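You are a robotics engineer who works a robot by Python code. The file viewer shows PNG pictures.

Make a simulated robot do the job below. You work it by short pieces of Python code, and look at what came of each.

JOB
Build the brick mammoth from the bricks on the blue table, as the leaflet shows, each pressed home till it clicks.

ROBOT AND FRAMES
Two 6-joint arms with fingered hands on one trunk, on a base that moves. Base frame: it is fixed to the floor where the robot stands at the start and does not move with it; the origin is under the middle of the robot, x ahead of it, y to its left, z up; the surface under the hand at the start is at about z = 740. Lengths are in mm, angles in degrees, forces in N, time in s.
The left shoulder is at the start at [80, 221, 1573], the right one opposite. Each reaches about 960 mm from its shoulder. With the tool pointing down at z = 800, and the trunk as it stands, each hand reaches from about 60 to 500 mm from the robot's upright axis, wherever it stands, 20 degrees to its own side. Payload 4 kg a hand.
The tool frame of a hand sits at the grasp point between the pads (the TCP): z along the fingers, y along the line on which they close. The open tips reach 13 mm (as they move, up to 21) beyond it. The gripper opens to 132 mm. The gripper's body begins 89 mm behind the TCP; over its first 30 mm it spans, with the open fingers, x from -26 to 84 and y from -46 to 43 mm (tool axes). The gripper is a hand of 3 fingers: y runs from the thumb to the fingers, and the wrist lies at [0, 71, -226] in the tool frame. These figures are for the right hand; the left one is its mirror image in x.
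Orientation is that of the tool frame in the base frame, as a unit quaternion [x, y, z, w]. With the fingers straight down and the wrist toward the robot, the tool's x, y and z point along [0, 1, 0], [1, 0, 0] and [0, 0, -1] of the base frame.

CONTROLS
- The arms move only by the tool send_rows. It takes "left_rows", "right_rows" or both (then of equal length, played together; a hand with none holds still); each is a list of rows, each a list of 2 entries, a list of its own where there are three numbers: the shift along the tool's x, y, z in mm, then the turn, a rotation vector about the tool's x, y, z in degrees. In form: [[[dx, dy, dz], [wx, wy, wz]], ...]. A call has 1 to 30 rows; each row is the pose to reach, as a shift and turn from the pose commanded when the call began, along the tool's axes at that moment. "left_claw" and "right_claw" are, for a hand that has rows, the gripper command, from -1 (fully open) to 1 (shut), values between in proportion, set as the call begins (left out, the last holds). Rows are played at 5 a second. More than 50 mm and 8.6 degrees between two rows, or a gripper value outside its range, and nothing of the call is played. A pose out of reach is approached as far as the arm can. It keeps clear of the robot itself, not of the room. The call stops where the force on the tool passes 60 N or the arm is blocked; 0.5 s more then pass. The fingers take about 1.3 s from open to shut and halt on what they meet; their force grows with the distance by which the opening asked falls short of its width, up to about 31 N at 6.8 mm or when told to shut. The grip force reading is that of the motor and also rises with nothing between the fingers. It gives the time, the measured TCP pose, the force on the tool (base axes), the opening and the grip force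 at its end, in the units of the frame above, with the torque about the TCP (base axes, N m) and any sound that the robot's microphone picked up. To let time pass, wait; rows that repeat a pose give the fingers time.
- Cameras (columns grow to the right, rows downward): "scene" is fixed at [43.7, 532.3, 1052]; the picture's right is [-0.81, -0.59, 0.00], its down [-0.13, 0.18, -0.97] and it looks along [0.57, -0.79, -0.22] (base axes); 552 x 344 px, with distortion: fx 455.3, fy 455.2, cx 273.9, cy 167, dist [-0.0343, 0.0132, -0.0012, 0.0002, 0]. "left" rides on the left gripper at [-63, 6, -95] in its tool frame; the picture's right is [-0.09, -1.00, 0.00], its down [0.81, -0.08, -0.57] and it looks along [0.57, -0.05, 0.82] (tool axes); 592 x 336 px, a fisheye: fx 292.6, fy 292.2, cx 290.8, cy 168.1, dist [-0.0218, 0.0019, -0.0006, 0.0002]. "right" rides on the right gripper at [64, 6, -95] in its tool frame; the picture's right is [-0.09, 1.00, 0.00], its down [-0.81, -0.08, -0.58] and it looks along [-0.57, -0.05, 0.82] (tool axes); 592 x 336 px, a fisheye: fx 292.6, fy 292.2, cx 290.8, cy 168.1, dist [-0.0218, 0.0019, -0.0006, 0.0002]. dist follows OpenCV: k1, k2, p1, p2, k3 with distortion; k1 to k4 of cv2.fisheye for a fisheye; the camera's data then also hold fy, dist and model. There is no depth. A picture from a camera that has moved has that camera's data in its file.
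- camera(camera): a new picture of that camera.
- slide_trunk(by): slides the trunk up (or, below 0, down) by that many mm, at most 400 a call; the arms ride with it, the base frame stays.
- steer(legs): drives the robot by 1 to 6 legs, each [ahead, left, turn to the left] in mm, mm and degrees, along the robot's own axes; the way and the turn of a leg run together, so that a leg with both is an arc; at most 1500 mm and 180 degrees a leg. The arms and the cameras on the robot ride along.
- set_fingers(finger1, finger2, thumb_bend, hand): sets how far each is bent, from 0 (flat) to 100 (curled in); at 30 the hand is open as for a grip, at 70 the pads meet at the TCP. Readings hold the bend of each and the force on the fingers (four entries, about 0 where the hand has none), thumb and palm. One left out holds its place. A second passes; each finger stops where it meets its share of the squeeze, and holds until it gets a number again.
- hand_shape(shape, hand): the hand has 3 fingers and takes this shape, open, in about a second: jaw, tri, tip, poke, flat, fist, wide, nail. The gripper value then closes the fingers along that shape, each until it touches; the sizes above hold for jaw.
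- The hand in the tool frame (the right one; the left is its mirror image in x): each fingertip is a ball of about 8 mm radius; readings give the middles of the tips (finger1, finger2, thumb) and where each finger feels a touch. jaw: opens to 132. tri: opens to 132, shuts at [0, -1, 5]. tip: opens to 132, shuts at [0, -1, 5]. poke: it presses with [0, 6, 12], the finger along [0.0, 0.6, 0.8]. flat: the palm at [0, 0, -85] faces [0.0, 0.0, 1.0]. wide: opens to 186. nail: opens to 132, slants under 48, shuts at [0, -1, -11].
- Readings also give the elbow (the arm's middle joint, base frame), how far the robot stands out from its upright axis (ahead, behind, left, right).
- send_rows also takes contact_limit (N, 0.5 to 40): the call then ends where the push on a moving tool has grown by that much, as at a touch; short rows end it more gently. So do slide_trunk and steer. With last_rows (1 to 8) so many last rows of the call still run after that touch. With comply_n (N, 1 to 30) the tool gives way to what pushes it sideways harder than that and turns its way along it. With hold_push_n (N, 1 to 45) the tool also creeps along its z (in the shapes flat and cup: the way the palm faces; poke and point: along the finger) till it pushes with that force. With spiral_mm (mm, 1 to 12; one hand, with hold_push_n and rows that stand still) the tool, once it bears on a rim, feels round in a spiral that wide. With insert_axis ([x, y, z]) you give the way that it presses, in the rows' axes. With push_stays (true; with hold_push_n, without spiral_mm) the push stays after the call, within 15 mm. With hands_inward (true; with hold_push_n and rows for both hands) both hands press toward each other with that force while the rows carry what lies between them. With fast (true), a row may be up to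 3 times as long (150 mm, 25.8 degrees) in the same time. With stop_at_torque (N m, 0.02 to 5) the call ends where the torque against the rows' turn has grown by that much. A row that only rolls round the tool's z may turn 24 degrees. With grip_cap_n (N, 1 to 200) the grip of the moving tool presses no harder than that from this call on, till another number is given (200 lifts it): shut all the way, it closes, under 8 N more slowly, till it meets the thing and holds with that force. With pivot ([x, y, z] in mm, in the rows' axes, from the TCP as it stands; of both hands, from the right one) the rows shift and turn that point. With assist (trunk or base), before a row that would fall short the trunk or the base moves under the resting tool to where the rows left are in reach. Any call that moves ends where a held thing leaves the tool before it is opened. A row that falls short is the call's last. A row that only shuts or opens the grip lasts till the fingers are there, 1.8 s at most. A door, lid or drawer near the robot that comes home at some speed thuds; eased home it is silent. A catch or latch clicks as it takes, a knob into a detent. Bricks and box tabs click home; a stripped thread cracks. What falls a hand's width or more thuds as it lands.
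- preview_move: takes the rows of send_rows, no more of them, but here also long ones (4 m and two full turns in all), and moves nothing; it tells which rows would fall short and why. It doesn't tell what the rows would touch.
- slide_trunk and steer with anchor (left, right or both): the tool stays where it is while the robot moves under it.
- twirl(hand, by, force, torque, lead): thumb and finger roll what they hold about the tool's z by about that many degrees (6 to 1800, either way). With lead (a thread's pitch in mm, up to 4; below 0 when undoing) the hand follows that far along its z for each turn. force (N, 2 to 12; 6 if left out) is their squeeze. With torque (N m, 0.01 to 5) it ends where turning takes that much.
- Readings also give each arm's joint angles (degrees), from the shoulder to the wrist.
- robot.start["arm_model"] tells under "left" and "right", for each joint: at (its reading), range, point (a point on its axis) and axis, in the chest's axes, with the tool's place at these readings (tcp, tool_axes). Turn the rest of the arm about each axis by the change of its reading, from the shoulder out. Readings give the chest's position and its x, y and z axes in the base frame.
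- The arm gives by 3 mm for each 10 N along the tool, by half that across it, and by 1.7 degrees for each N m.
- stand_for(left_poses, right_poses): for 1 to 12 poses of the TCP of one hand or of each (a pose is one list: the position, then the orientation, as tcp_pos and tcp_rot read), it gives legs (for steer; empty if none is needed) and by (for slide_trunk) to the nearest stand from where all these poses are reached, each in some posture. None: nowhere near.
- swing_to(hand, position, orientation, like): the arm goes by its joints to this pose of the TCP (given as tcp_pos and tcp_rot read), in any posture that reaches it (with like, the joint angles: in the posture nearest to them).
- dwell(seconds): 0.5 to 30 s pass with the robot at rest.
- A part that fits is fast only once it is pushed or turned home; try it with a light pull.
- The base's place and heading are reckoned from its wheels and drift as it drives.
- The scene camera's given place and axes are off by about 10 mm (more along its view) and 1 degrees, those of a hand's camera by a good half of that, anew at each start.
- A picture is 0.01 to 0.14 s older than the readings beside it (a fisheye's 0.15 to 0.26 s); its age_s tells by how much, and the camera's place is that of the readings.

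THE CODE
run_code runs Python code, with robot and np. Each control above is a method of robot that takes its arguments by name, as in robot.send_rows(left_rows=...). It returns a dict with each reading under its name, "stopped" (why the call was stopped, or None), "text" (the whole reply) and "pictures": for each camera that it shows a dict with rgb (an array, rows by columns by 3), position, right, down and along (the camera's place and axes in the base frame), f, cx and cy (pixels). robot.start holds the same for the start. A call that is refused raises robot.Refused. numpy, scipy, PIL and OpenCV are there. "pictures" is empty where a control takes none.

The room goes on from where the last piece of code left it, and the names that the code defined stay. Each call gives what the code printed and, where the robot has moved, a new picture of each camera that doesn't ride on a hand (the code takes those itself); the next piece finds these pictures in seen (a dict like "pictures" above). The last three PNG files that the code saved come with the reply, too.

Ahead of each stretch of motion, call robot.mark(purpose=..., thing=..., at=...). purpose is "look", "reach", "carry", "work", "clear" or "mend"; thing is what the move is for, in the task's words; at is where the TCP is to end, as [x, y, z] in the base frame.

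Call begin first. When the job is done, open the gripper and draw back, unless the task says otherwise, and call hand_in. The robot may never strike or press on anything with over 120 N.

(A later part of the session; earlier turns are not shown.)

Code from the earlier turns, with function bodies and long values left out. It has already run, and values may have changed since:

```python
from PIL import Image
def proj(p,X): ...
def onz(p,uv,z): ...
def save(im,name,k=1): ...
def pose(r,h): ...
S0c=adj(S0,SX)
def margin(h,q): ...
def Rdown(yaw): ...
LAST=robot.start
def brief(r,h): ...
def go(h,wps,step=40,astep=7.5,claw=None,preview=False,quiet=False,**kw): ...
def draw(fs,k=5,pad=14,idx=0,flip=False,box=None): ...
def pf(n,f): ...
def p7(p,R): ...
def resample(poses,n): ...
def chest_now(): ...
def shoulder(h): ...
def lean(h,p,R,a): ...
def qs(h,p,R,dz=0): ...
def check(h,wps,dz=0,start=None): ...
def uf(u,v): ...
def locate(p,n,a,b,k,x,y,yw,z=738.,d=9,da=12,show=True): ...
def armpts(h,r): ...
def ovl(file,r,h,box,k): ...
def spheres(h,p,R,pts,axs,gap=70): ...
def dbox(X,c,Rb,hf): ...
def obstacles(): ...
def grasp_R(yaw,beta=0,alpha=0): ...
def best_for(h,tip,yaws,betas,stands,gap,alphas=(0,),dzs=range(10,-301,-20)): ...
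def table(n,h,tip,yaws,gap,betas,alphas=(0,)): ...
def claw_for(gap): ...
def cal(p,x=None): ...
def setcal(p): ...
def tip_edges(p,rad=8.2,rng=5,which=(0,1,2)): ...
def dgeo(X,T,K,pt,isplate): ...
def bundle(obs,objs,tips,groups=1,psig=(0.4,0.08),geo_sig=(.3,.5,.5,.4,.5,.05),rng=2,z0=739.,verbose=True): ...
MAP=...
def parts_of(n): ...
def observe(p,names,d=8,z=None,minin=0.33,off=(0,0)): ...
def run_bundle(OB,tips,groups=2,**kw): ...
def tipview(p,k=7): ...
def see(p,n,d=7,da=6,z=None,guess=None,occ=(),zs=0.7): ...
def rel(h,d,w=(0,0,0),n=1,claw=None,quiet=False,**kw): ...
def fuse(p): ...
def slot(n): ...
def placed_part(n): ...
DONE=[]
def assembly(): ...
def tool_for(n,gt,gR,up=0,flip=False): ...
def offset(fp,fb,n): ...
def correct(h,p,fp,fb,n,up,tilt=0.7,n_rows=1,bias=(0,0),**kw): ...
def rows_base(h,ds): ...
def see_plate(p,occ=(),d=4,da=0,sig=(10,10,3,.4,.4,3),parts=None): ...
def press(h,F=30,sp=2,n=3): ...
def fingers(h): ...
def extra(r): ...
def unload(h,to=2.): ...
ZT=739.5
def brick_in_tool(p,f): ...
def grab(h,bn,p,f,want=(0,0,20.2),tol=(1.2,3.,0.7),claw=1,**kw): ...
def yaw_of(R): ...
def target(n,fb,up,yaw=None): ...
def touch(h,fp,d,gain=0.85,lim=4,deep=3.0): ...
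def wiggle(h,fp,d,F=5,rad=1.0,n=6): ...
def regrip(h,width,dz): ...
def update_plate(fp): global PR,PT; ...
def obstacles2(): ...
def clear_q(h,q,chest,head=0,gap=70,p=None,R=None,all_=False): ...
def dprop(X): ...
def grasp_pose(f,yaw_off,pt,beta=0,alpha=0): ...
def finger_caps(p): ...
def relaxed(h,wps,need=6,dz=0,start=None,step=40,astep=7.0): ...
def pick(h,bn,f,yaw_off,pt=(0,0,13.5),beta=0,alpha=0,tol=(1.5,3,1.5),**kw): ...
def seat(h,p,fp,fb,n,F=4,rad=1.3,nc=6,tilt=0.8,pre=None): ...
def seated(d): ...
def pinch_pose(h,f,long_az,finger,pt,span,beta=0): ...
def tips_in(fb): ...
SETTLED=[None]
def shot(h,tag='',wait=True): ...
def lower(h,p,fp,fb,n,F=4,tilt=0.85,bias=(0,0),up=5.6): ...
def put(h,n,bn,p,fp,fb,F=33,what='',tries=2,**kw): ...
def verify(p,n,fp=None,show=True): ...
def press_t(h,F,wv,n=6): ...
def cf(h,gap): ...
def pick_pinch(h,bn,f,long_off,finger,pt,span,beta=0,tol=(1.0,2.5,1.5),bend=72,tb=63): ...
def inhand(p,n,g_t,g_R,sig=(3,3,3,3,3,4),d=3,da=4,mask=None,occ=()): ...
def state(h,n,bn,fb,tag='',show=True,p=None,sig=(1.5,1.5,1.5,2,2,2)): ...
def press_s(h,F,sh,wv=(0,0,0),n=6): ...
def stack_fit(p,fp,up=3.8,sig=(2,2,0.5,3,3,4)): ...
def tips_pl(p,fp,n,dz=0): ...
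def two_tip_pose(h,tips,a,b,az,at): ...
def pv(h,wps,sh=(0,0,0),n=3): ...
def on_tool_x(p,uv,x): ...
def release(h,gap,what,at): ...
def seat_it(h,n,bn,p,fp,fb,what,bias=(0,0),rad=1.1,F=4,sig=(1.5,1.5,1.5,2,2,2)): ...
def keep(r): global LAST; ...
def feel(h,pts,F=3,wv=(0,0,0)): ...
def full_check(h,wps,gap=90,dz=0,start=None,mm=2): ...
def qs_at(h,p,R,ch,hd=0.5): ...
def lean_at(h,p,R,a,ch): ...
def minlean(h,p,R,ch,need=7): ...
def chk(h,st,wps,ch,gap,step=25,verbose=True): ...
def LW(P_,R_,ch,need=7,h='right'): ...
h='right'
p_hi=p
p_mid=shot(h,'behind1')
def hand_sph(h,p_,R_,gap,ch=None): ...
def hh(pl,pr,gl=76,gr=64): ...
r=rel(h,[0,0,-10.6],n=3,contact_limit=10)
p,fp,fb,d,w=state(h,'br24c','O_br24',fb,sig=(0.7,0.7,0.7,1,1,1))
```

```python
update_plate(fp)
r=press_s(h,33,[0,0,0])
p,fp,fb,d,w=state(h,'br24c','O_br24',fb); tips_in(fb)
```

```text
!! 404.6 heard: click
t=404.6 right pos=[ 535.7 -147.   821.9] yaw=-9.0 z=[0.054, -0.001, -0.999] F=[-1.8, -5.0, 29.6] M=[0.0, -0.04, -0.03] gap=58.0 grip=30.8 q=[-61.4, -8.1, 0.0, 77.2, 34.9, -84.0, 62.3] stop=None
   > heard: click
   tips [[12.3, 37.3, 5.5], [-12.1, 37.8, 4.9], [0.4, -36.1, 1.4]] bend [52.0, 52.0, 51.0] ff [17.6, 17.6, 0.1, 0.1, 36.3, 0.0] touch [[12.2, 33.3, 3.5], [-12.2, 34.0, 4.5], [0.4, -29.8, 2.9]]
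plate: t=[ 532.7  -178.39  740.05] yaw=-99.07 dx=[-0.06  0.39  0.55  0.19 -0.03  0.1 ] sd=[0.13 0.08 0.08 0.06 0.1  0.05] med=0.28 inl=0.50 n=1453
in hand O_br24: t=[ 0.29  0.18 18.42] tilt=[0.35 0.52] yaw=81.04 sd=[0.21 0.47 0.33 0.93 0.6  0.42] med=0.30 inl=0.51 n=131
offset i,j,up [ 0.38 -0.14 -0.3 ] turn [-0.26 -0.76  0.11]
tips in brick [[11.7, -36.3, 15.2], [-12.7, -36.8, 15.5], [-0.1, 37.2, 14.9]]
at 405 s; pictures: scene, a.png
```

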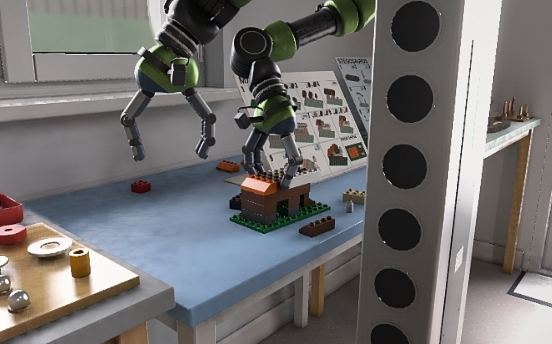

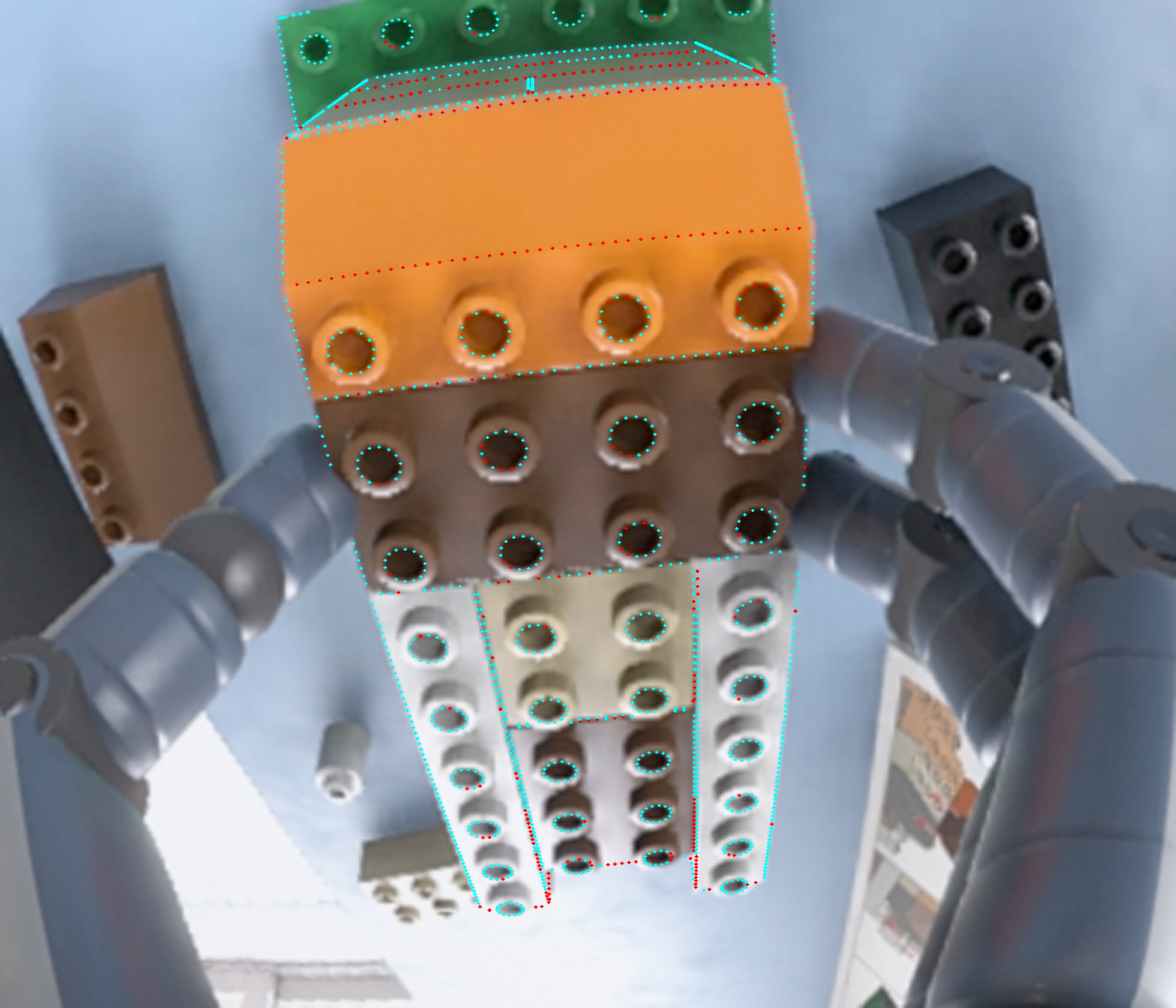

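```python
DONE.append('br24c'); update_plate(fp)
ss=[shot('scene') for k in range(6)]; s=np.mean([x['rgb'].astype(float) for x in ss],0).astype(np.uint8)
from PIL import ImageDraw
box=(110,0,350,210); k=6
im=Image.fromarray(s[box[1]:box[3],box[0]:box[2]]).resize(((box[2]-box[0])*k,(box[3]-box[1])*k),Image.LANCZOS); dr=ImageDraw.Draw(im)
for hn,g in (('right',58),('left',76)):
    X,rr=hand_sph(hn,*pose(LAST,hn),g)
    for x,r_ in list(zip(X,rr))[12:22]:
        u=proj(S0c,x); dist=(x-S0c['position'])@S0c['along']; rp=S0c['f']*r_/dist
        cx,cy=(u[0]+.5-box[0])*k,(u[1]+.5-box[1])*k; dr.ellipse([cx-rp*k,cy-rp*k,cx+rp*k,cy+rp*k],outline=(255,0,0))
im.save('a.png')
```

```text
at 405 s; pictures: a.png
```

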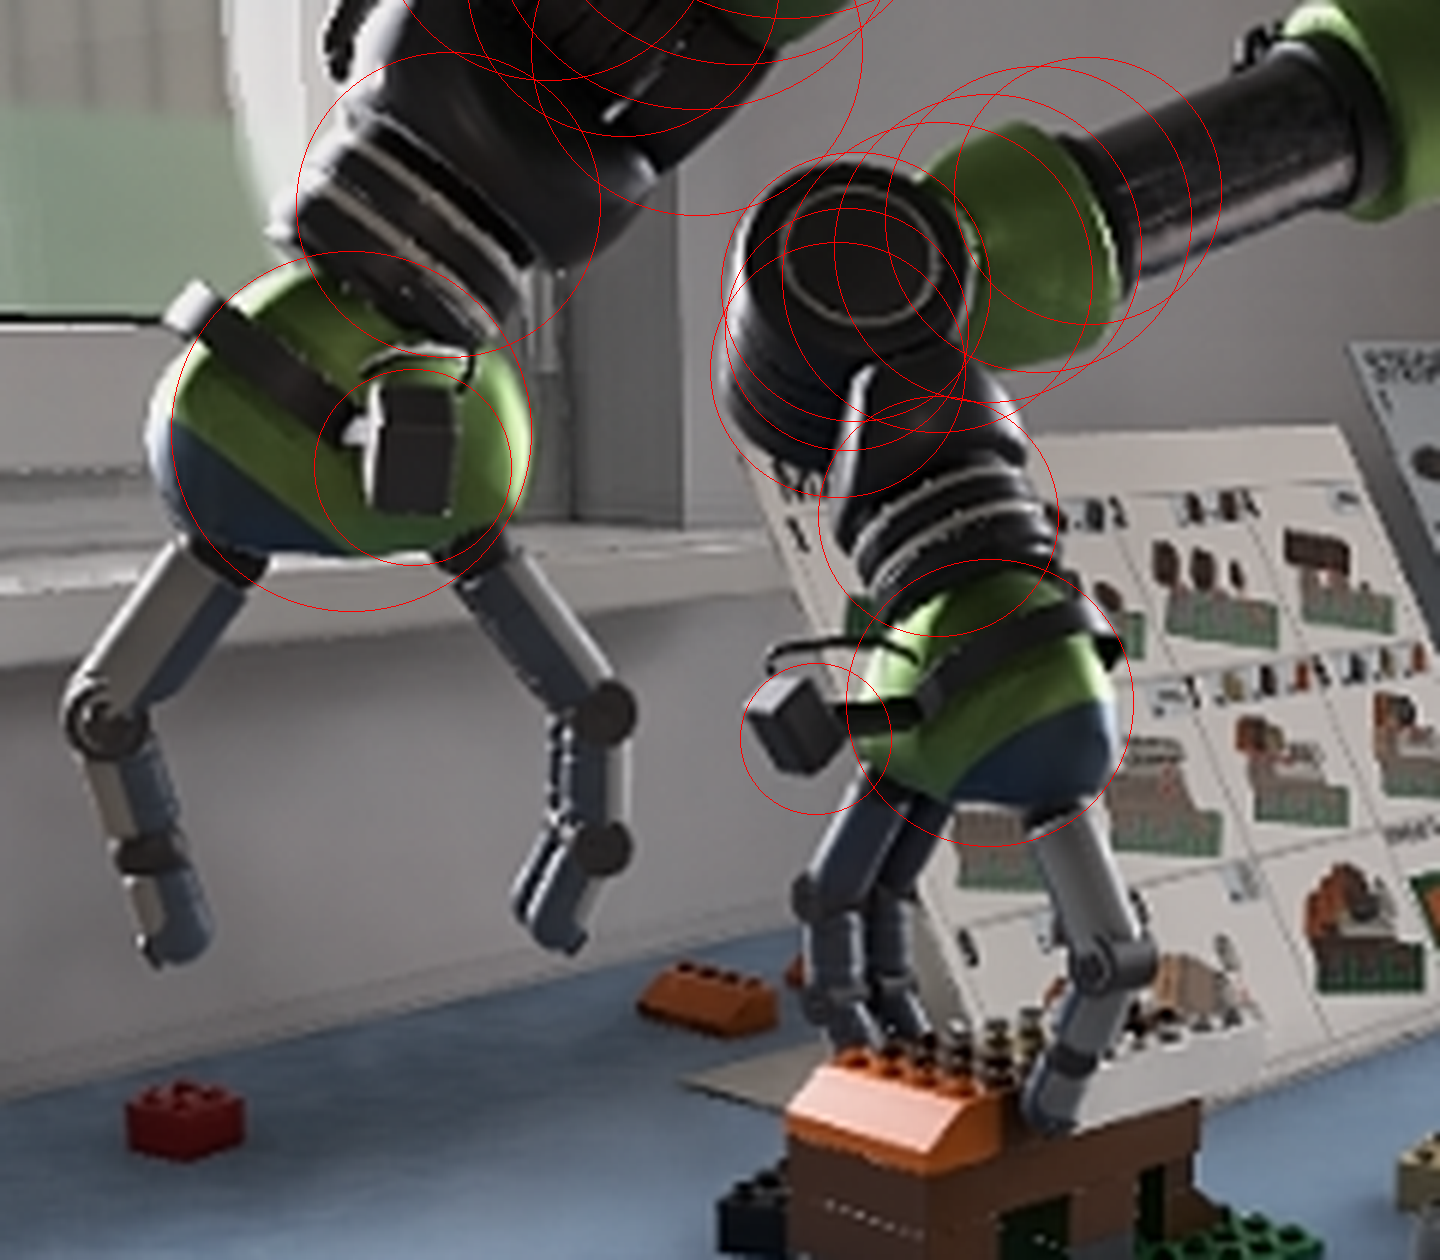

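```python
def scan(h,f,yaw_off,als,bes,stands,gap=72,dzs=range(0,-221,-10)):
    for b in stands:
        row=[]
        for al in als:
          for be in bes:
            T_,R_,_=grasp_pose(f,yaw_off,(1,0,13),be,al); best=None
            for dz in dzs:
                ch_=np.array([b[0],b[1],1586.+dz]); q=qs_at(h,T_,R_,ch_,b[2])
                if q is None or q[3]<16 or margin(h,q)<3: continue
                d_,k_=clear_q(h,q,ch_,b[2],gap)
                if best is None or d_>best[0]: best=(d_,k_,dz,int(margin(h,q)))
            row.append(f"a{al}b{be}:"+('x' if best is None else f"{best[0]:.0f}{best[1][:2]}({best[2]},{best[3]})"))
        print(h,b,' '.join(row))
fM=dict(t=np.array([857.4,-386.7,ZT]),yaw=-99.1); fN=dict(t=np.array([841,-474.8,ZT]),yaw=-99.3)
st=[(375,-192,0.5),(395,-192,0.5),(395,-100,0.5),(395,0,0.5),(395,-290,0.5)]
print('M'); scan('left',fM,270,(-5,-2),(0,10,20),st); scan('right',fM,90,(-7,-5,-3),(0,-8),st[:3])
print('N'); scan('left',fN,270,(-5,-2),(0,10,20),st); scan('right',fN,90,(-7,-5,-3),(0,-8),st[:3])
```

```text
M
left (375, -192, 0.5) a-5b0:-14le(-130,18) a-5b10:-16le(-110,23) a-5b20:-6le(-220,33) a-2b0:-28le(-130,26) a-2b10:-24le(-100,20) a-2b20:-12le(-220,36)
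left (395, -192, 0.5) a-5b0:-15le(-120,23) a-5b10:-9le(-90,16) a-5b20:-5le(-220,34) a-2b0:-23le(-110,20) a-2b10:-24le(-90,24) a-2b20:-10le(-220,38)
left (395, -100, 0.5) a-5b0:-24le(-220,25) a-5b10:-21le(-180,25) a-5b20:-1le(-220,46) a-2b0:-32le(-210,25) a-2b10:-28le(-170,23) a-2b20:-6le(-220,49)
left (395, 0, 0.5) a-5b0:x a-5b10:x a-5b20:x a-2b0:x a-2b10:x a-2b20:x
left (395, -290, 0.5) a-5b0:-11le(-50,23) a-5b10:-12le(-40,26) a-5b20:-8le(-30,14) a-2b0:-17le(-40,16) a-2b10:-19le(-30,21) a-2b20:-18le(-220,24)
right (375, -192, 0.5) a-7b0:9si(-40,26) a-7b-8:5si(-50,26) a-5b0:3si(-50,25) a-5b-8:-1si(-50,18) a-3b0:-3si(-50,18) a-3b-8:-6si(-60,20)
right (395, -192, 0.5) a-7b0:10si(-20,21) a-7b-8:5si(-30,23) a-5b0:3si(-30,23) a-5b-8:-1si(-40,25) a-3b0:-3si(-40,25) a-3b-8:-6si(-50,22)
right (395, -100, 0.5) a-7b0:10si(-30,26) a-7b-8:8si(-30,24) a-5b0:4si(-30,16) a-5b-8:1si(-40,26) a-3b0:-2si(-40,19) a-3b-8:-5si(-50,22)
N
left (375, -192, 0.5) a-5b0:-25le(-210,18) a-5b10:-28le(-180,26) a-5b20:-28le(-150,20) a-2b0:-34le(-200,18) a-2b10:-35le(-170,24) a-2b20:-40le(-150,26)
left (395, -192, 0.5) a-5b0:-27le(-200,24) a-5b10:-23le(-160,22) a-5b20:-28le(-140,24) a-2b0:-35le(-190,24) a-2b10:-31le(-150,20) a-2b20:-34le(-130,21)
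left (395, -100, 0.5) a-5b0:x a-5b10:x a-5b20:x a-2b0:x a-2b10:x a-2b20:x
left (395, 0, 0.5) a-5b0:x a-5b10:x a-5b20:x a-2b0:x a-2b10:x a-2b20:x
left (395, -290, 0.5) a-5b0:-19le(-100,23) a-5b10:-19le(-80,25) a-5b20:-23le(-70,26) a-2b0:-27le(-90,19) a-2b10:-27le(-70,21) a-2b20:-30le(-60,21)
right (375, -192, 0.5) a-7b0:14fo(-60,19) a-7b-8:14fo(-60,19) a-5b0:10si(-40,26) a-5b-8:7si(-40,23) a-3b0:3si(-50,23) a-3b-8:0si(-50,23)
right (395, -192, 0.5) a-7b0:14fo(-60,17) a-7b-8:14fo(-60,17) a-5b0:10si(-20,21) a-5b-8:8si(-20,16) a-3b0:3si(-30,23) a-3b-8:0si(-30,19)
right (395, -100, 0.5) a-7b0:13si(-30,19) a-7b-8:11si(-30,22) a-5b0:6si(-40,22) a-5b-8:3si(-40,24) a-3b0:-1si(-50,23) a-3b-8:-3si(-50,24)
at 405 s; pictures: none, as the robot has not moved
```

```python
print('rib tip',onz(p_hi,np.array([(138/2,241/2),(416/2,405/2)]),743).round(0),'foot corners',onz(p_hi,np.array([(66/2,171/2),(501/2,438/2)]),743).round(0))
print('rib tip',onz(p_mid,np.array([(55/2,129/2),(403/2,346/2)]),743).round(0),'foot',onz(p_mid,np.array([(180/2,188/2),(518/2,393/2)]),743).round(0))
def spheres(h,p,R,pts,axs,gap=70):
    S=[]; sx=1 if h=='right' else -1
    T=lambda v:p+R@np.array(v,float); gf,gt=gap if isinstance(gap,tuple) else (gap,gap)
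    for x in (12,-12): S+=[(T([x,gf/2+8,5]),8.5),(T([x,gf*0.45+23,-16]),10),(T([x,gf*0.36+34,-49]),12),(T([x,gf/8+29,-72]),12)]
    S+=[(T([0,-gt/2-8,4]),8.5),(T([0,-gt*0.45-19,-15]),10),(T([0,-gt*0.33-39,-48]),12),(T([0,-gt/8-32,-72]),12)]
    S+=[(T([0,-3,-118]),46),(T([sx*68,6,-108]),20),(T([0,26,-172]),38)]
    w=pts[4]; el=pts[2]; a6=axs[4]; u=(el-w)/np.linalg.norm(el-w)
    S+=[(w+a6*28,39),(w-a6*28,39),(w,38)]
    for d in range(35,335,20): S.append((w+u*d,49 if d<80 else (43 if d<170 else 62)))
    sh=pts[1]
    for s in (0.15,0.3,0.5): S.append((el+(sh-el)*s,62))
    return np.array([s[0] for s in S]),np.array([s[1] for s in S])
ch=np.array(LAST['chest position'],float); chl=ch+[0,0,-55]
def slope_pose(f,off,al,be,z=13.2,x=1.5): return grasp_pose(f,90,(x,-off,z),be,al)
for off,al,be in ((8,-4,-7),(10,-4,-7),(10,-3,-5),(6,-5,-9)):
    TM,RM,wantM=slope_pose(fM,off,al,be); q=qs_at(h,TM,RM,chl); print(off,al,be,TM.round(1),q.round(),clear_q(h,q,chl,0.5,(64+2*off+2,60),all_=True))
TM,RM,wantM=slope_pose(fM,9,-4,-7)
p0,R0=pose(LAST,h)
A=[(p0+[0,0,28],R0),LW((640,-165,900),Rdown(-9),ch,9),LW((770,-190,935),Rdown(-9),ch,9),LW((848,-265,935),Rdown(-9),ch,9)]
chk(h,(p0,R0),A,ch,84,step=30); r=go(h,A,preview=True)
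q=qs_at(h,*A[-1],ch); print([(dz,clear_q(h,q,ch+[0,0,dz],0.5,84,all_=True)) for dz in (0,-30,-55)])
E=[(np.array([852,-345,860.]),lean_at(h,TM,RM,16,chl)),(np.array([853,-383,815.]),lean_at(h,TM,RM,8,chl)),(TM+[1,0,28],lean_at(h,TM,RM,3,chl)),(TM,RM)]
chk(h,(A[-1][0]+[0,0,-55],A[-1][1]),E,chl,(84,60),step=12)
```

```text
rib tip [[ 778. -377.  743.]
 [ 757. -629.  743.]] foot corners [[ 796. -297.  743.]
 [ 758. -714.  743.]]
rib tip [[ 777. -378.  743.]
 [ 756. -629.  743.]] foot [[ 781. -469.  743.]
 [ 758. -714.  743.]]
8 -4 -7 [ 849.  -386.3  757.7] [ -5.  26.   0.  30.   3. -92.  16.] {'leaflet': (38, 25), 'sill': (2, 15), 'wall2': (51, 15), 'foot': (21, 8), 'prop': (15, 10)}
10 -4 -7 [ 847.  -385.9  757.7] [ -5.  25.   0.  31.   3. -93.  16.] {'leaflet': (36, 25), 'sill': (4, 15), 'wall2': (53, 15), 'foot': (19, 8), 'prop': (13, 10)}
10 -3 -5 [ 847.1 -386.1  757.7] [ -4.  26.   0.  30.   4. -93.  14.] {'leaflet': (39, 25), 'sill': (2, 15), 'wall2': (50, 15), 'foot': (19, 8), 'prop': (14, 10)}
6 -5 -9 [ 850.9 -386.4  757.6] [ -6.  26.   0.  30.   2. -91.  18.] {'leaflet': (38, 25), 'sill': (3, 15), 'wall2': (52, 15), 'foot': (22, 9), 'prop': (15, 10)}
28/114le 24/113le 20/104le 16/96le 11/89le 9/83le 8/78le 8/74le 8/61le 8/50le 9/38le 8/24le 8/18le 9/19le 9/23le | q [ -15.    4.    0.   84.   18. -105.   23.]
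11 every row is in reach
right fingertips at the last pose, as now bent (base frame): [[888.0, -259.0, 932.0], [885.0, -282.0, 928.0], [816.0, -258.0, 911.0]]
[(0, {'leaflet': (23, 12), 'sill': (37, 5)}), (-30, {'leaflet': (10, 12), 'sill': (33, 1)}), (-55, {'leaflet': (10, 12), 'sill': (33, 1)})]
9/10le 9/11le 9/13le 9/15le 9/17le 9/19le 9/22le 9/27le 9/25si 9/23si 10/24si 10/28pr 11/26pr 12/23pr 14/20pr 16/18pr 20/10si 22/3si | q [ -5.  25.   0.  31.   3. -92.  16.]
at 405 s; pictures: scene
```

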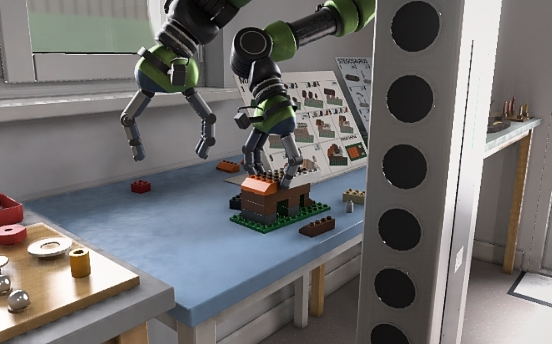

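```python
TM,RM,wantM=slope_pose(fM,18,-4,-5)
A=[(p0+[0,0,28],R0),LW((640,-160,895),Rdown(-9),ch,9),LW((770,-170,905),Rdown(-9),ch,9),LW((850,-215,905),Rdown(-9),ch,9)]
mm,worst=chk(h,(p0,R0),A,ch,84,step=30)
q=qs_at(h,*A[-1],ch); print([(dz,clear_q(h,q,ch+[0,0,dz],0.5,84,all_=True)) for dz in (0,-30,-55)])
E=[(np.array([852,-300,835.]),lean_at(h,TM,RM,12,chl)),(np.array([845,-380,812.]),lean_at(h,TM,RM,7,chl)),(TM+[1,0,28],lean_at(h,TM,RM,3,chl)),(TM,RM)]
chk(h,(A[-1][0]+[0,0,-55],A[-1][1]),E,chl,(104,50),step=12); print(clear_q(h,qs_at(h,TM,RM,chl),chl,0.5,(104,50),all_=True))
r=go(h,A,preview=True)
if 'every row' in r['text'] and mm>3 and worst[0]>15:
    release(h,76,'brown 2x4 brick',p0+[0,0,30])
    p0,R0=pose(LAST,h); go(h,[(p0+[0,0,26],R0)])
    robot.mark(purpose='reach',thing='second orange slope',at=TM.tolist())
    r=go(h,A[1:],step=45); extra(r)
    r=keep(robot.slide_trunk(by=-55)); brief(r,h); extra(r)
    r=keep(robot.set_fingers(hand='right',finger1=38,finger2=38,thumb_bend=55)); fingers(h)
    chl=np.array(LAST['chest position'],float); r=go(h,E,preview=True)
```

```text
28/114le 24/113le 19/104le 15/98le 11/93le 8/89le 8/89le 8/81le 8/71le 9/64le 9/56le 9/50le 9/42si 9/30si | q [ -21.   15.    0.   65.   21. -105.   29.]
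[(0, {'leaflet': (55, 12), 'sill': (30, 1)}), (-30, {'leaflet': (54, 12), 'sill': (30, 2)}), (-55, {'sill': (30, 2)})]
9/22si 9/22si 10/22si 10/22si 10/22si 11/22si 11/22si 11/22si 11/22si 11/23si 11/24si 10/26si 10/28si 10/28pr 10/24pr 10/22pr 11/18pr 13/15pr 15/12pr 18/10pr 20/8pr | q [ -4.  22.   0.  37.   4. -95.  15.]
{'leaflet': (28, 25), 'sill': (10, 15), 'foot': (16, 8), 'prop': (8, 10)}
11 every row is in reach
right fingertips at the last pose, as now bent (base frame): [[890.0, -208.0, 895.0], [887.0, -232.0, 893.0], [816.0, -209.0, 887.0]]
t=405.6 right pos=[ 535.  -147.2  824. ] yaw=-9.1 z=[0.053, -0.007, -0.999] F=[-0.4, 1.1, 3.1] M=[0.01, -0.02, -0.03] gap=58.0 grip=30.7 q=[-61.5, -8.5, 0.0, 77.9, 34.9, -84.3, 62.6] stop=None
t=407.5 right pos=[ 534.6 -150.   849.2] yaw=-9.0 z=[0.052, -0.008, -0.999] F=[-0.4, -0.6, 0.0] M=[-0.03, 0.02, 0.02] gap=74.4 grip=0.0 q=[-61.4, -10.3, 0.0, 84.1, 34.6, -88.1, 65.1] stop=None
t=410.7 right pos=[ 855.2 -211.1  900.6] yaw=-9.1 z=[0.152, 0.083, -0.985] F=[0.6, -0.2, -0.4] M=[0.0, 0.0, 0.01] gap=74.4 grip=0.1 q=[-21.3, 15.2, 0.0, 64.1, 20.8, -104.7, 29.1] stop=None
t=412.0 right pos=[ 855.1 -212.   846.7] yaw=-9.1 z=[0.152, 0.083, -0.985] F=[-0.4, -0.6, 0.6] M=[-0.04, 0.0, 0.0] gap=74.4 grip=0.1 q=[-21.2, 15.3, 0.0, 64.1, 20.8, -104.7, 29.0] stop=None
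   tips [[11.5, 59.8, 5.8], [-12.4, 60.2, 7.0], [-0.3, -33.3, 4.3]] bend [38.0, 38.0, 55.0] ff [0.0, 0.1, 0.0, 0.1, 0.0, 0.1] touch None
7 every row is in reach
right fingertips at the last pose, as now bent (base frame): [[899.0, -383.0, 754.0], [895.0, -406.0, 756.0], [805.0, -380.0, 750.0]]
at 413 s; pictures: scene
```

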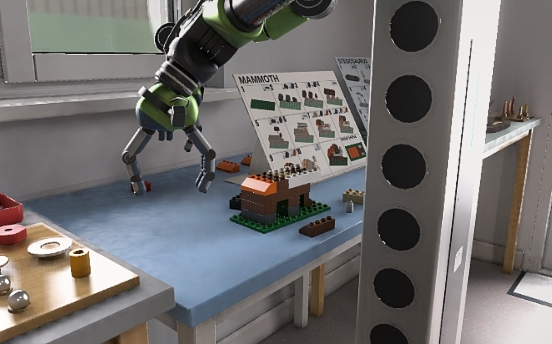

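```python
r=go(h,E[:3],step=30); extra(r)
p=shot(h,'over_M'); fM=see(p,'M_or',d=5,da=3); save(draw(fM,2,box=(0,0,592,336)),'a.png')
ss=[shot('scene') for k in range(6)]; s=np.mean([x['rgb'].astype(float) for x in ss],0).astype(np.uint8); save(s[40:200,170:300],'s.png',7)
```

```text
t=415.2 right pos=[ 839.  -386.8  785.3] yaw=-8.8 z=[0.111, -0.094, -0.989] F=[-0.5, 0.0, 0.3] M=[-0.02, -0.03, -0.01] gap=79.8 grip=0.2 q=[-4.6, 12.7, 0.0, 56.7, 4.3, -102.1, 15.2] stop=None
M_or: t=[ 856.99 -387.31  738.99] yaw=-98.99 dx=[-0.41 -0.61 -0.51 -0.01 -0.02  1.11] sd=[0.1  0.17 0.28 0.19 0.19 0.25] med=0.23 inl=0.58 n=278
at 416 s; pictures: scene, a.png, s.png
```

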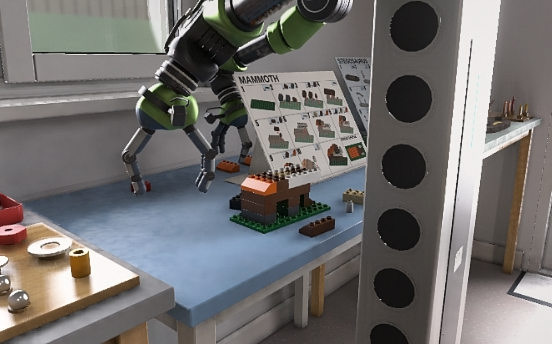

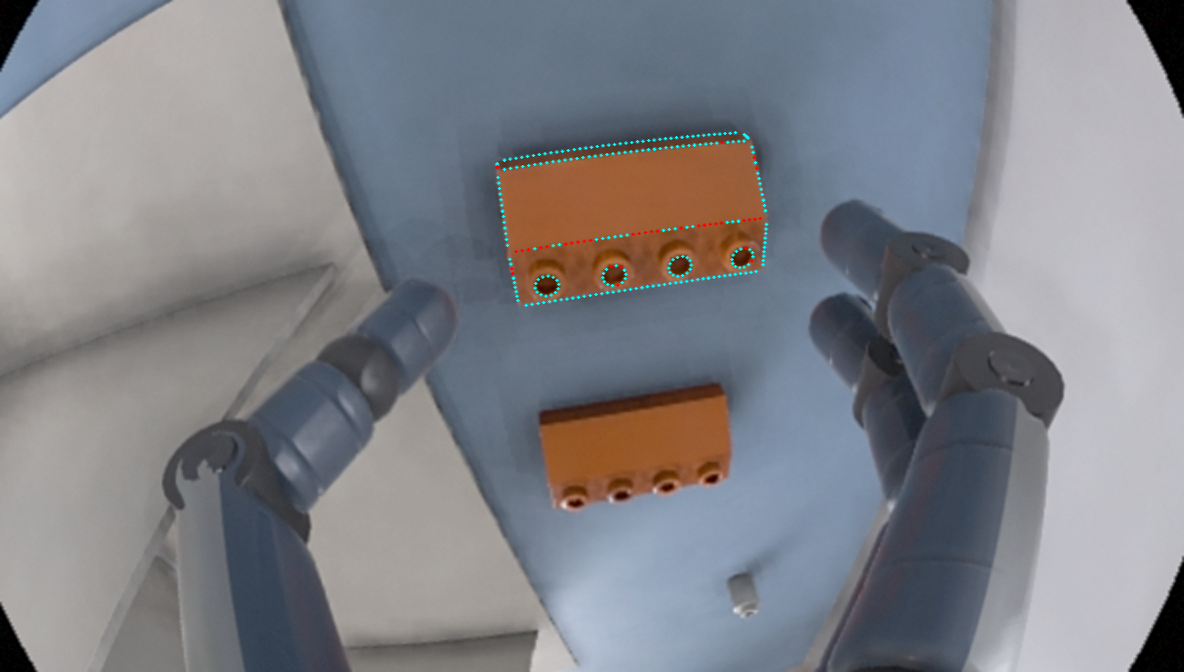

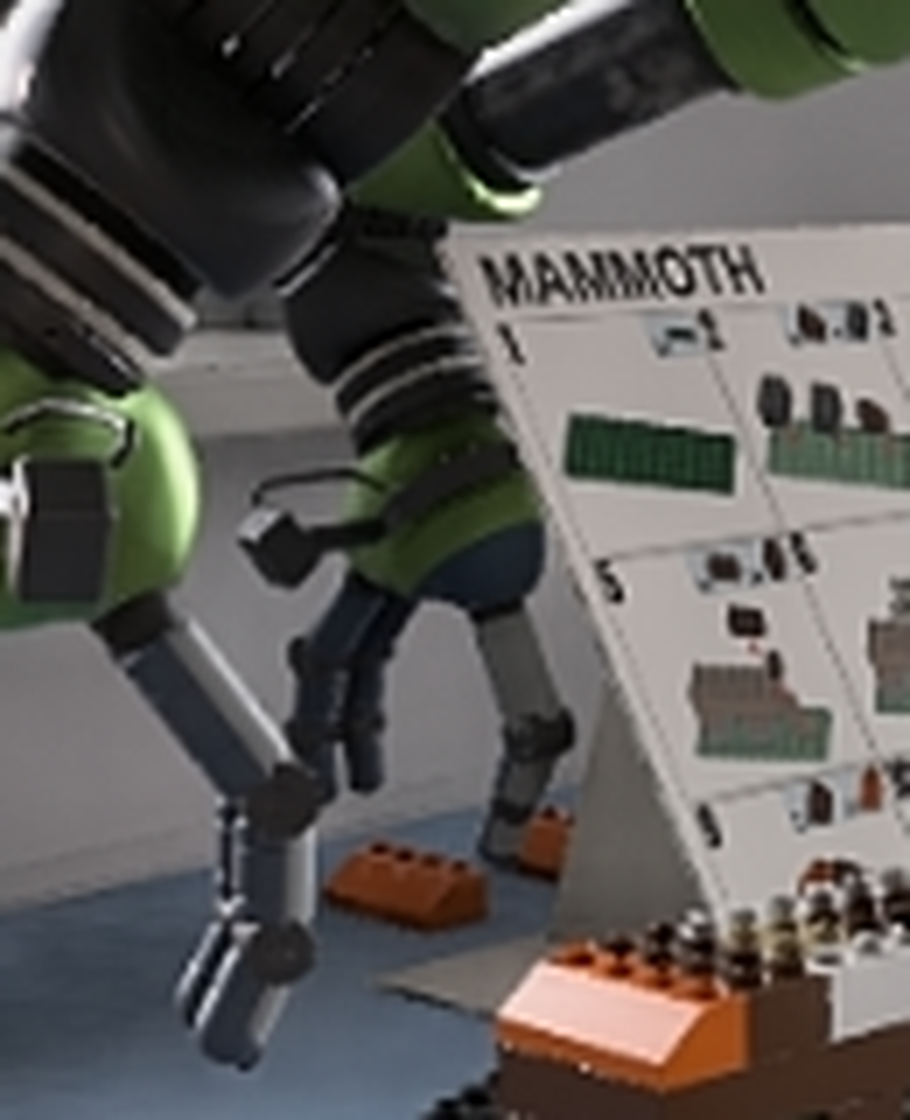

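```python
MAP['M_or']=(*fM['t'][:2],fM['yaw'])
TM,RM,wantM=slope_pose(fM,17.5,-4,-5,z=13.6); e=pose(LAST,h)[0]-p['tcp'][0]
r=go(h,[(TM+e+[0.5,0,10],lean_at(h,TM,RM,1,chl)),(TM+e,RM)],step=12,contact_limit=5); extra(r)
p=shot(h,'pre_M'); f2=see(p,'M_or',d=3,da=2,zs=1.0); print(wantM); brick_in_tool(p,f2); tips_in(f2); save(draw(f2,2,box=(0,0,592,336)),'a.png')
print(clear_q(h,np.array(LAST['right_joint angles']),chl,0.5,(104,50),all_=True))
```

```text
t=417.3 right pos=[ 842.2 -383.2  758.8] yaw=-8.8 z=[0.053, -0.099, -0.994] F=[0.0, -1.2, 0.5] M=[0.02, 0.03, 0.01] gap=79.8 grip=0.0 q=[-4.9, 20.1, 0.0, 40.2, 4.5, -96.4, 15.1] stop=None
M_or: t=[ 858.4  -387.73  739.44] yaw=-99.09 dx=[ 0.41 -0.41 -0.06  0.01 -0.03 -0.09] sd=[0.09 0.17 0.22 0.19 0.19 0.27] med=0.31 inl=0.52 n=262
[ 2.68 16.52 19.61]
brick in tool [ 0.99 15.33 20.84]
tips in brick [[-12.0, 43.4, 17.0], [11.9, 43.8, 18.0], [0.0, -49.6, 13.3]]
{'leaflet': (27, 25), 'sill': (13, 15), 'foot': (19, 8), 'prop': (11, 10)}
at 418 s; pictures: scene, a.png
```

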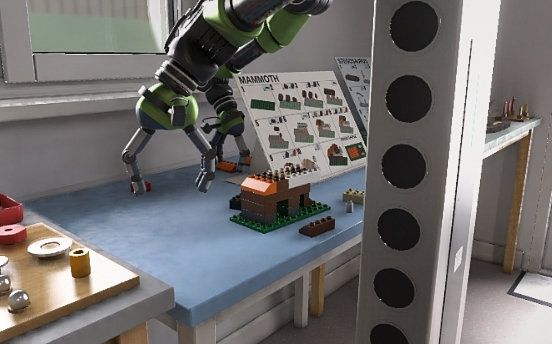

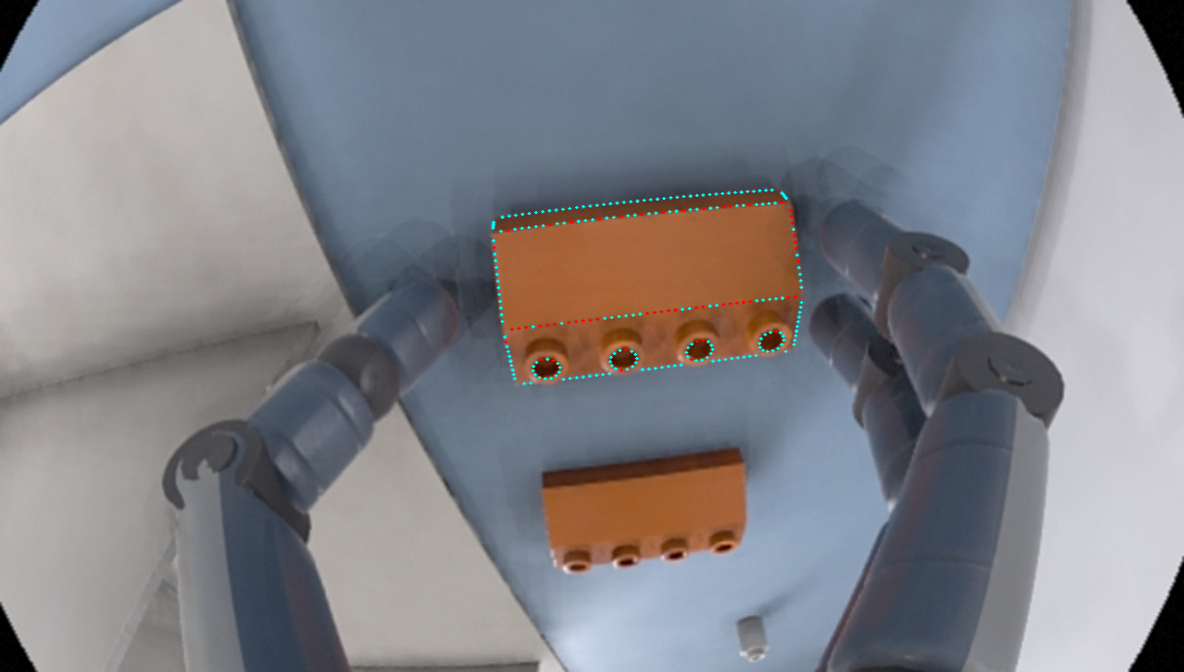

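```python
rel(h,f2['R']@[1.8,0,-2.2],contact_limit=5)
r=keep(robot.set_fingers(hand='right',finger1=49,finger2=49)); brief(r,h); fingers(h)
p=shot(h,'drawn_M'); tp,R=p['tcp']; g=tp+R@[2.6,6,18.5]
f3=see(p,'M_or',d=5,da=10,guess=(g[0],g[1],-99.1),zs=1.0); brick_in_tool(p,f3); tips_in(f3); save(draw(f3,2,box=(0,0,592,336)),'a.png')
```

```text
t=418.6 right pos=[ 841.9 -385.6  757.8] yaw=-8.8 z=[0.051, -0.096, -0.994] F=[0.3, 0.5, -0.6] M=[-0.05, 0.03, 0.0] gap=79.8 grip=0.1 q=[-4.7, 20.6, 0.0, 39.0, 4.4, -95.7, 14.8] stop=None
t=419.9 right pos=[ 842.  -385.5  758.2] yaw=-8.8 z=[0.051, -0.096, -0.994] F=[-0.4, -0.8, 1.9] M=[0.03, 0.04, 0.0] gap=62.8 grip=4.4 q=[-4.7, 20.6, 0.0, 39.0, 4.4, -95.8, 14.8] stop=None
   tips [[12.6, 42.6, 4.4], [-12.2, 42.4, 5.4], [-0.2, -35.5, 5.2]] bend [49.0, 49.0, 55.0] ff [1.9, 2.1, 0.1, 0.1, 4.5, 0.0] touch [[9.8, 36.5, 7.1], [-11.6, 36.0, 5.1], [0.3, -27.3, 4.4]]
M_or: t=[ 846.77 -384.57  740.16] yaw=-100.84 dx=[ 0.34  0.79  0.66  0.01 -0.03  0.26] sd=[0.11 0.17 0.24 0.2  0.19 0.28] med=0.32 inl=0.45 n=251
brick in tool [ 2.9   3.3  17.65]
tips in brick [[-11.0, 38.7, 13.3], [12.8, 39.1, 16.8], [3.5, -38.3, 9.6]]
at 420 s; pictures: scene, a.png
```

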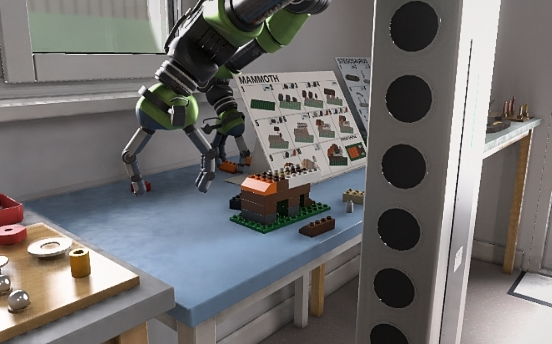

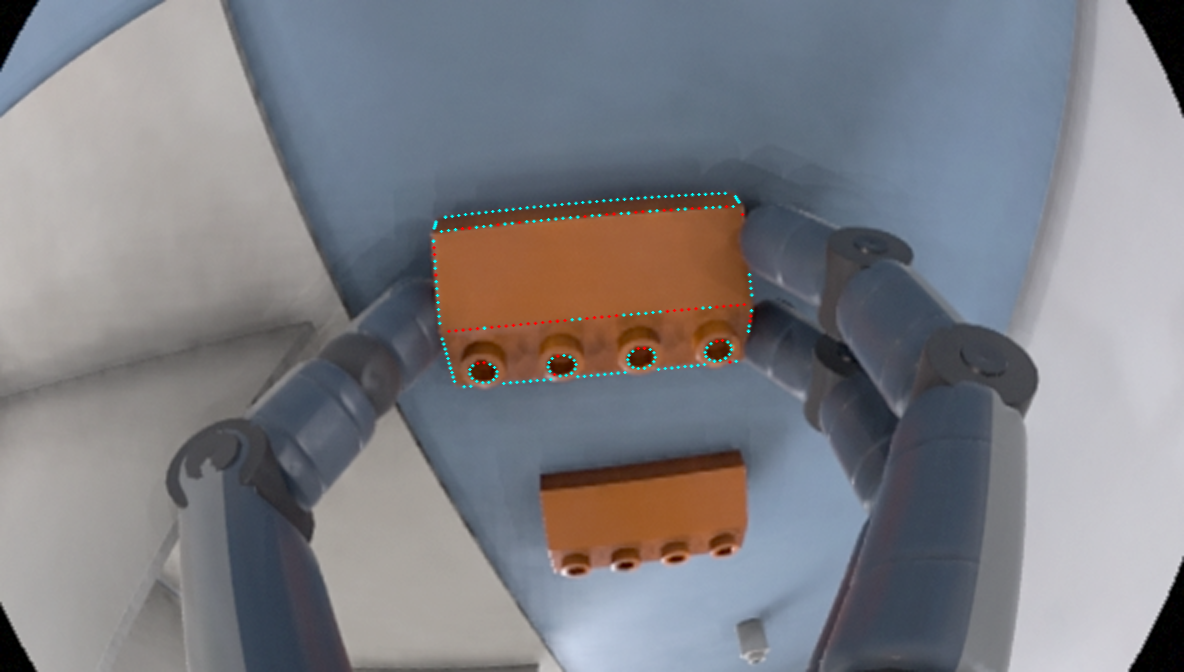

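```python
gt,gR=brick_in_tool(p,f3)
r=rel(h,[0,0,0.8],claw=1); extra(r); fingers(h)
p=shot(h,'grip_M'); fb=inhand(p,'M_or',gt,gR,d=3,da=3); tips_in(fb); save(draw(fb,4,box=(130,30,470,270)),'b.png')
```

```text
brick in tool [ 2.9   3.3  17.65]
t=421.1 right pos=[ 841.9 -385.5  757.9] yaw=-8.8 z=[0.053, -0.096, -0.994] F=[0.6, -0.3, 0.1] M=[0.02, -0.05, 0.04] gap=57.3 grip=30.5 q=[-4.7, 20.4, 0.0, 39.4, 4.4, -95.9, 14.8] stop=None
   tips [[11.9, 42.3, 4.7], [-12.5, 42.9, 4.6], [-0.5, -31.8, 2.4]] bend [49.0, 49.0, 55.0] ff [12.0, 16.7, 0.1, 0.0, 30.9, 0.0] touch [[8.8, 37.6, 7.5], [-11.5, 37.4, 5.2], [0.0, -26.0, 4.2]]
in hand M_or: t=[ 1.86  4.71 17.53] tilt=[1.04 2.43] yaw=-101.10 sd=[0.17 0.24 0.26 0.84 0.74 0.54] med=0.26 inl=0.49 n=245
tips in brick [[-11.9, 36.1, 15.3], [12.4, 37.5, 16.5], [3.1, -37.5, 12.3]]
at 422 s; pictures: scene, b.png
```

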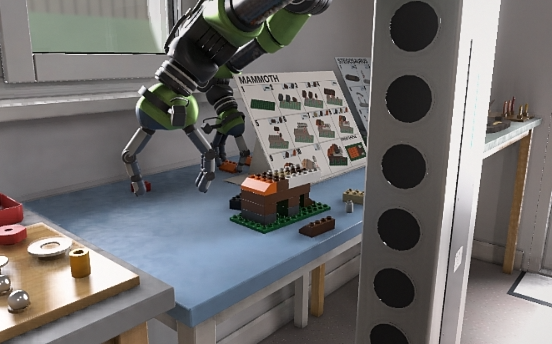

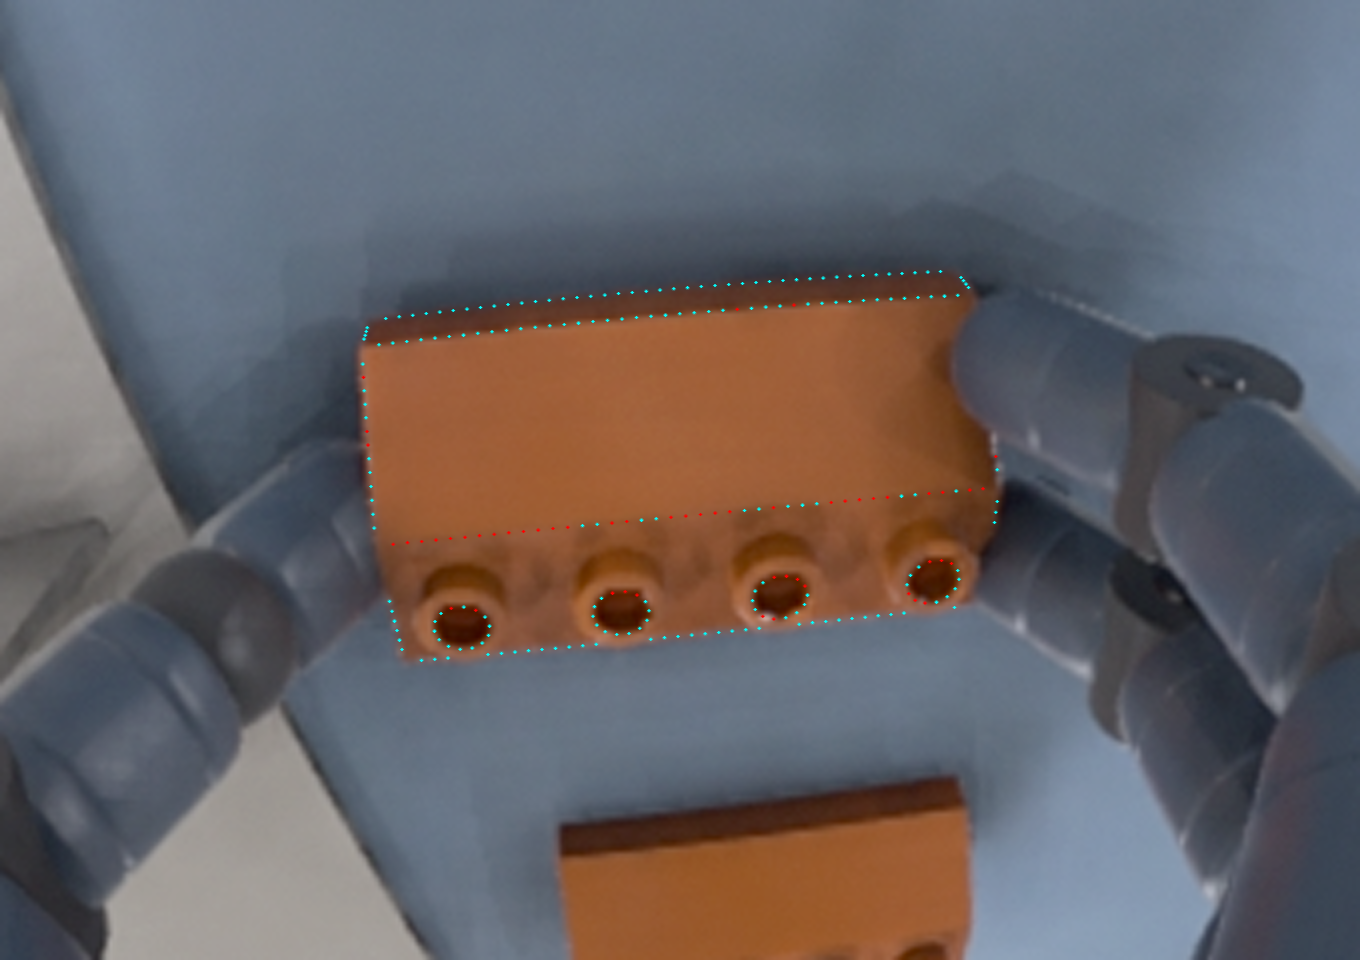

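```python
T,Rt=target('or2',fb,0,-9)
robot.mark(purpose='carry',thing='second orange slope',at=T.tolist())
rel(h,[-7,1.1,4],n=2); fingers(h)
for k in range(2):
    r=keep(robot.dwell(seconds=0.8)); SETTLED[0]=LAST
    p=shot(h,'lift_M'); fb=inhand(p,'M_or',fb['gt'],fb['gR'],d=1.5,da=3); tips_in(fb); fingers(h)
save(draw(fb,4,box=(130,30,470,270)),'b.png')
```

```text
target [ 531.57 -147.19  839.87] -6.9
t=422.5 right pos=[ 834.2 -382.6  763.3] yaw=-8.8 z=[0.053, -0.096, -0.994] F=[0.4, -0.1, -0.4] M=[0.01, 0.01, 0.02] gap=56.5 grip=31.3 q=[-5.0, 17.8, 0.0, 44.3, 4.6, -98.1, 15.3] stop=None
   tips [[11.7, 37.7, 4.9], [-12.5, 42.9, 4.6], [0.6, -29.9, 3.3]] bend [52.0, 49.0, 56.0] ff [20.5, 19.1, 0.0, 0.0, 29.6, 0.1] touch [[9.8, 38.4, 10.8], [-10.8, 37.9, 4.8], [0.4, -25.0, 3.6]]
   (tool moved since the reading by [-0.27 -1.7  -3.23] )
in hand M_or: t=[ 0.74  5.06 18.02] tilt=[3.27 5.89] yaw=-101.83 sd=[0.21 0.23 0.27 0.79 0.77 0.58] med=0.23 inl=0.51 n=243
tips in brick [[-12.1, 30.5, 16.8], [11.9, 36.8, 17.1], [2.2, -36.3, 10.9]]
   tips [[11.7, 37.7, 4.9], [-12.5, 42.9, 4.6], [0.6, -29.9, 3.3]] bend [52.0, 49.0, 56.0] ff [20.4, 19.0, 0.0, 0.1, 29.6, 0.1] touch [[10.0, 37.8, 10.6], [-11.3, 38.0, 5.2], [-0.2, -25.8, 4.4]]
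   (tool moved since the reading by [-0.26 -1.71 -3.13] )
in hand M_or: t=[ 0.67  5.02 18.  ] tilt=[3.55 6.3 ] yaw=-101.93 sd=[0.22 0.23 0.27 0.77 0.77 0.62] med=0.21 inl=0.52 n=244
tips in brick [[-12.3, 30.4, 17.1], [11.9, 36.8, 17.1], [2.2, -36.3, 10.7]]
   tips [[11.9, 37.7, 4.8], [-12.5, 42.9, 4.6], [0.6, -29.9, 3.3]] bend [52.0, 49.0, 56.0] ff [18.0, 18.8, 0.1, 0.0, 29.1, 0.1] touch [[10.0, 38.4, 10.8], [-10.7, 37.7, 5.0], [-0.4, -24.8, 4.0]]
at 424 s; pictures: scene, b.png
```

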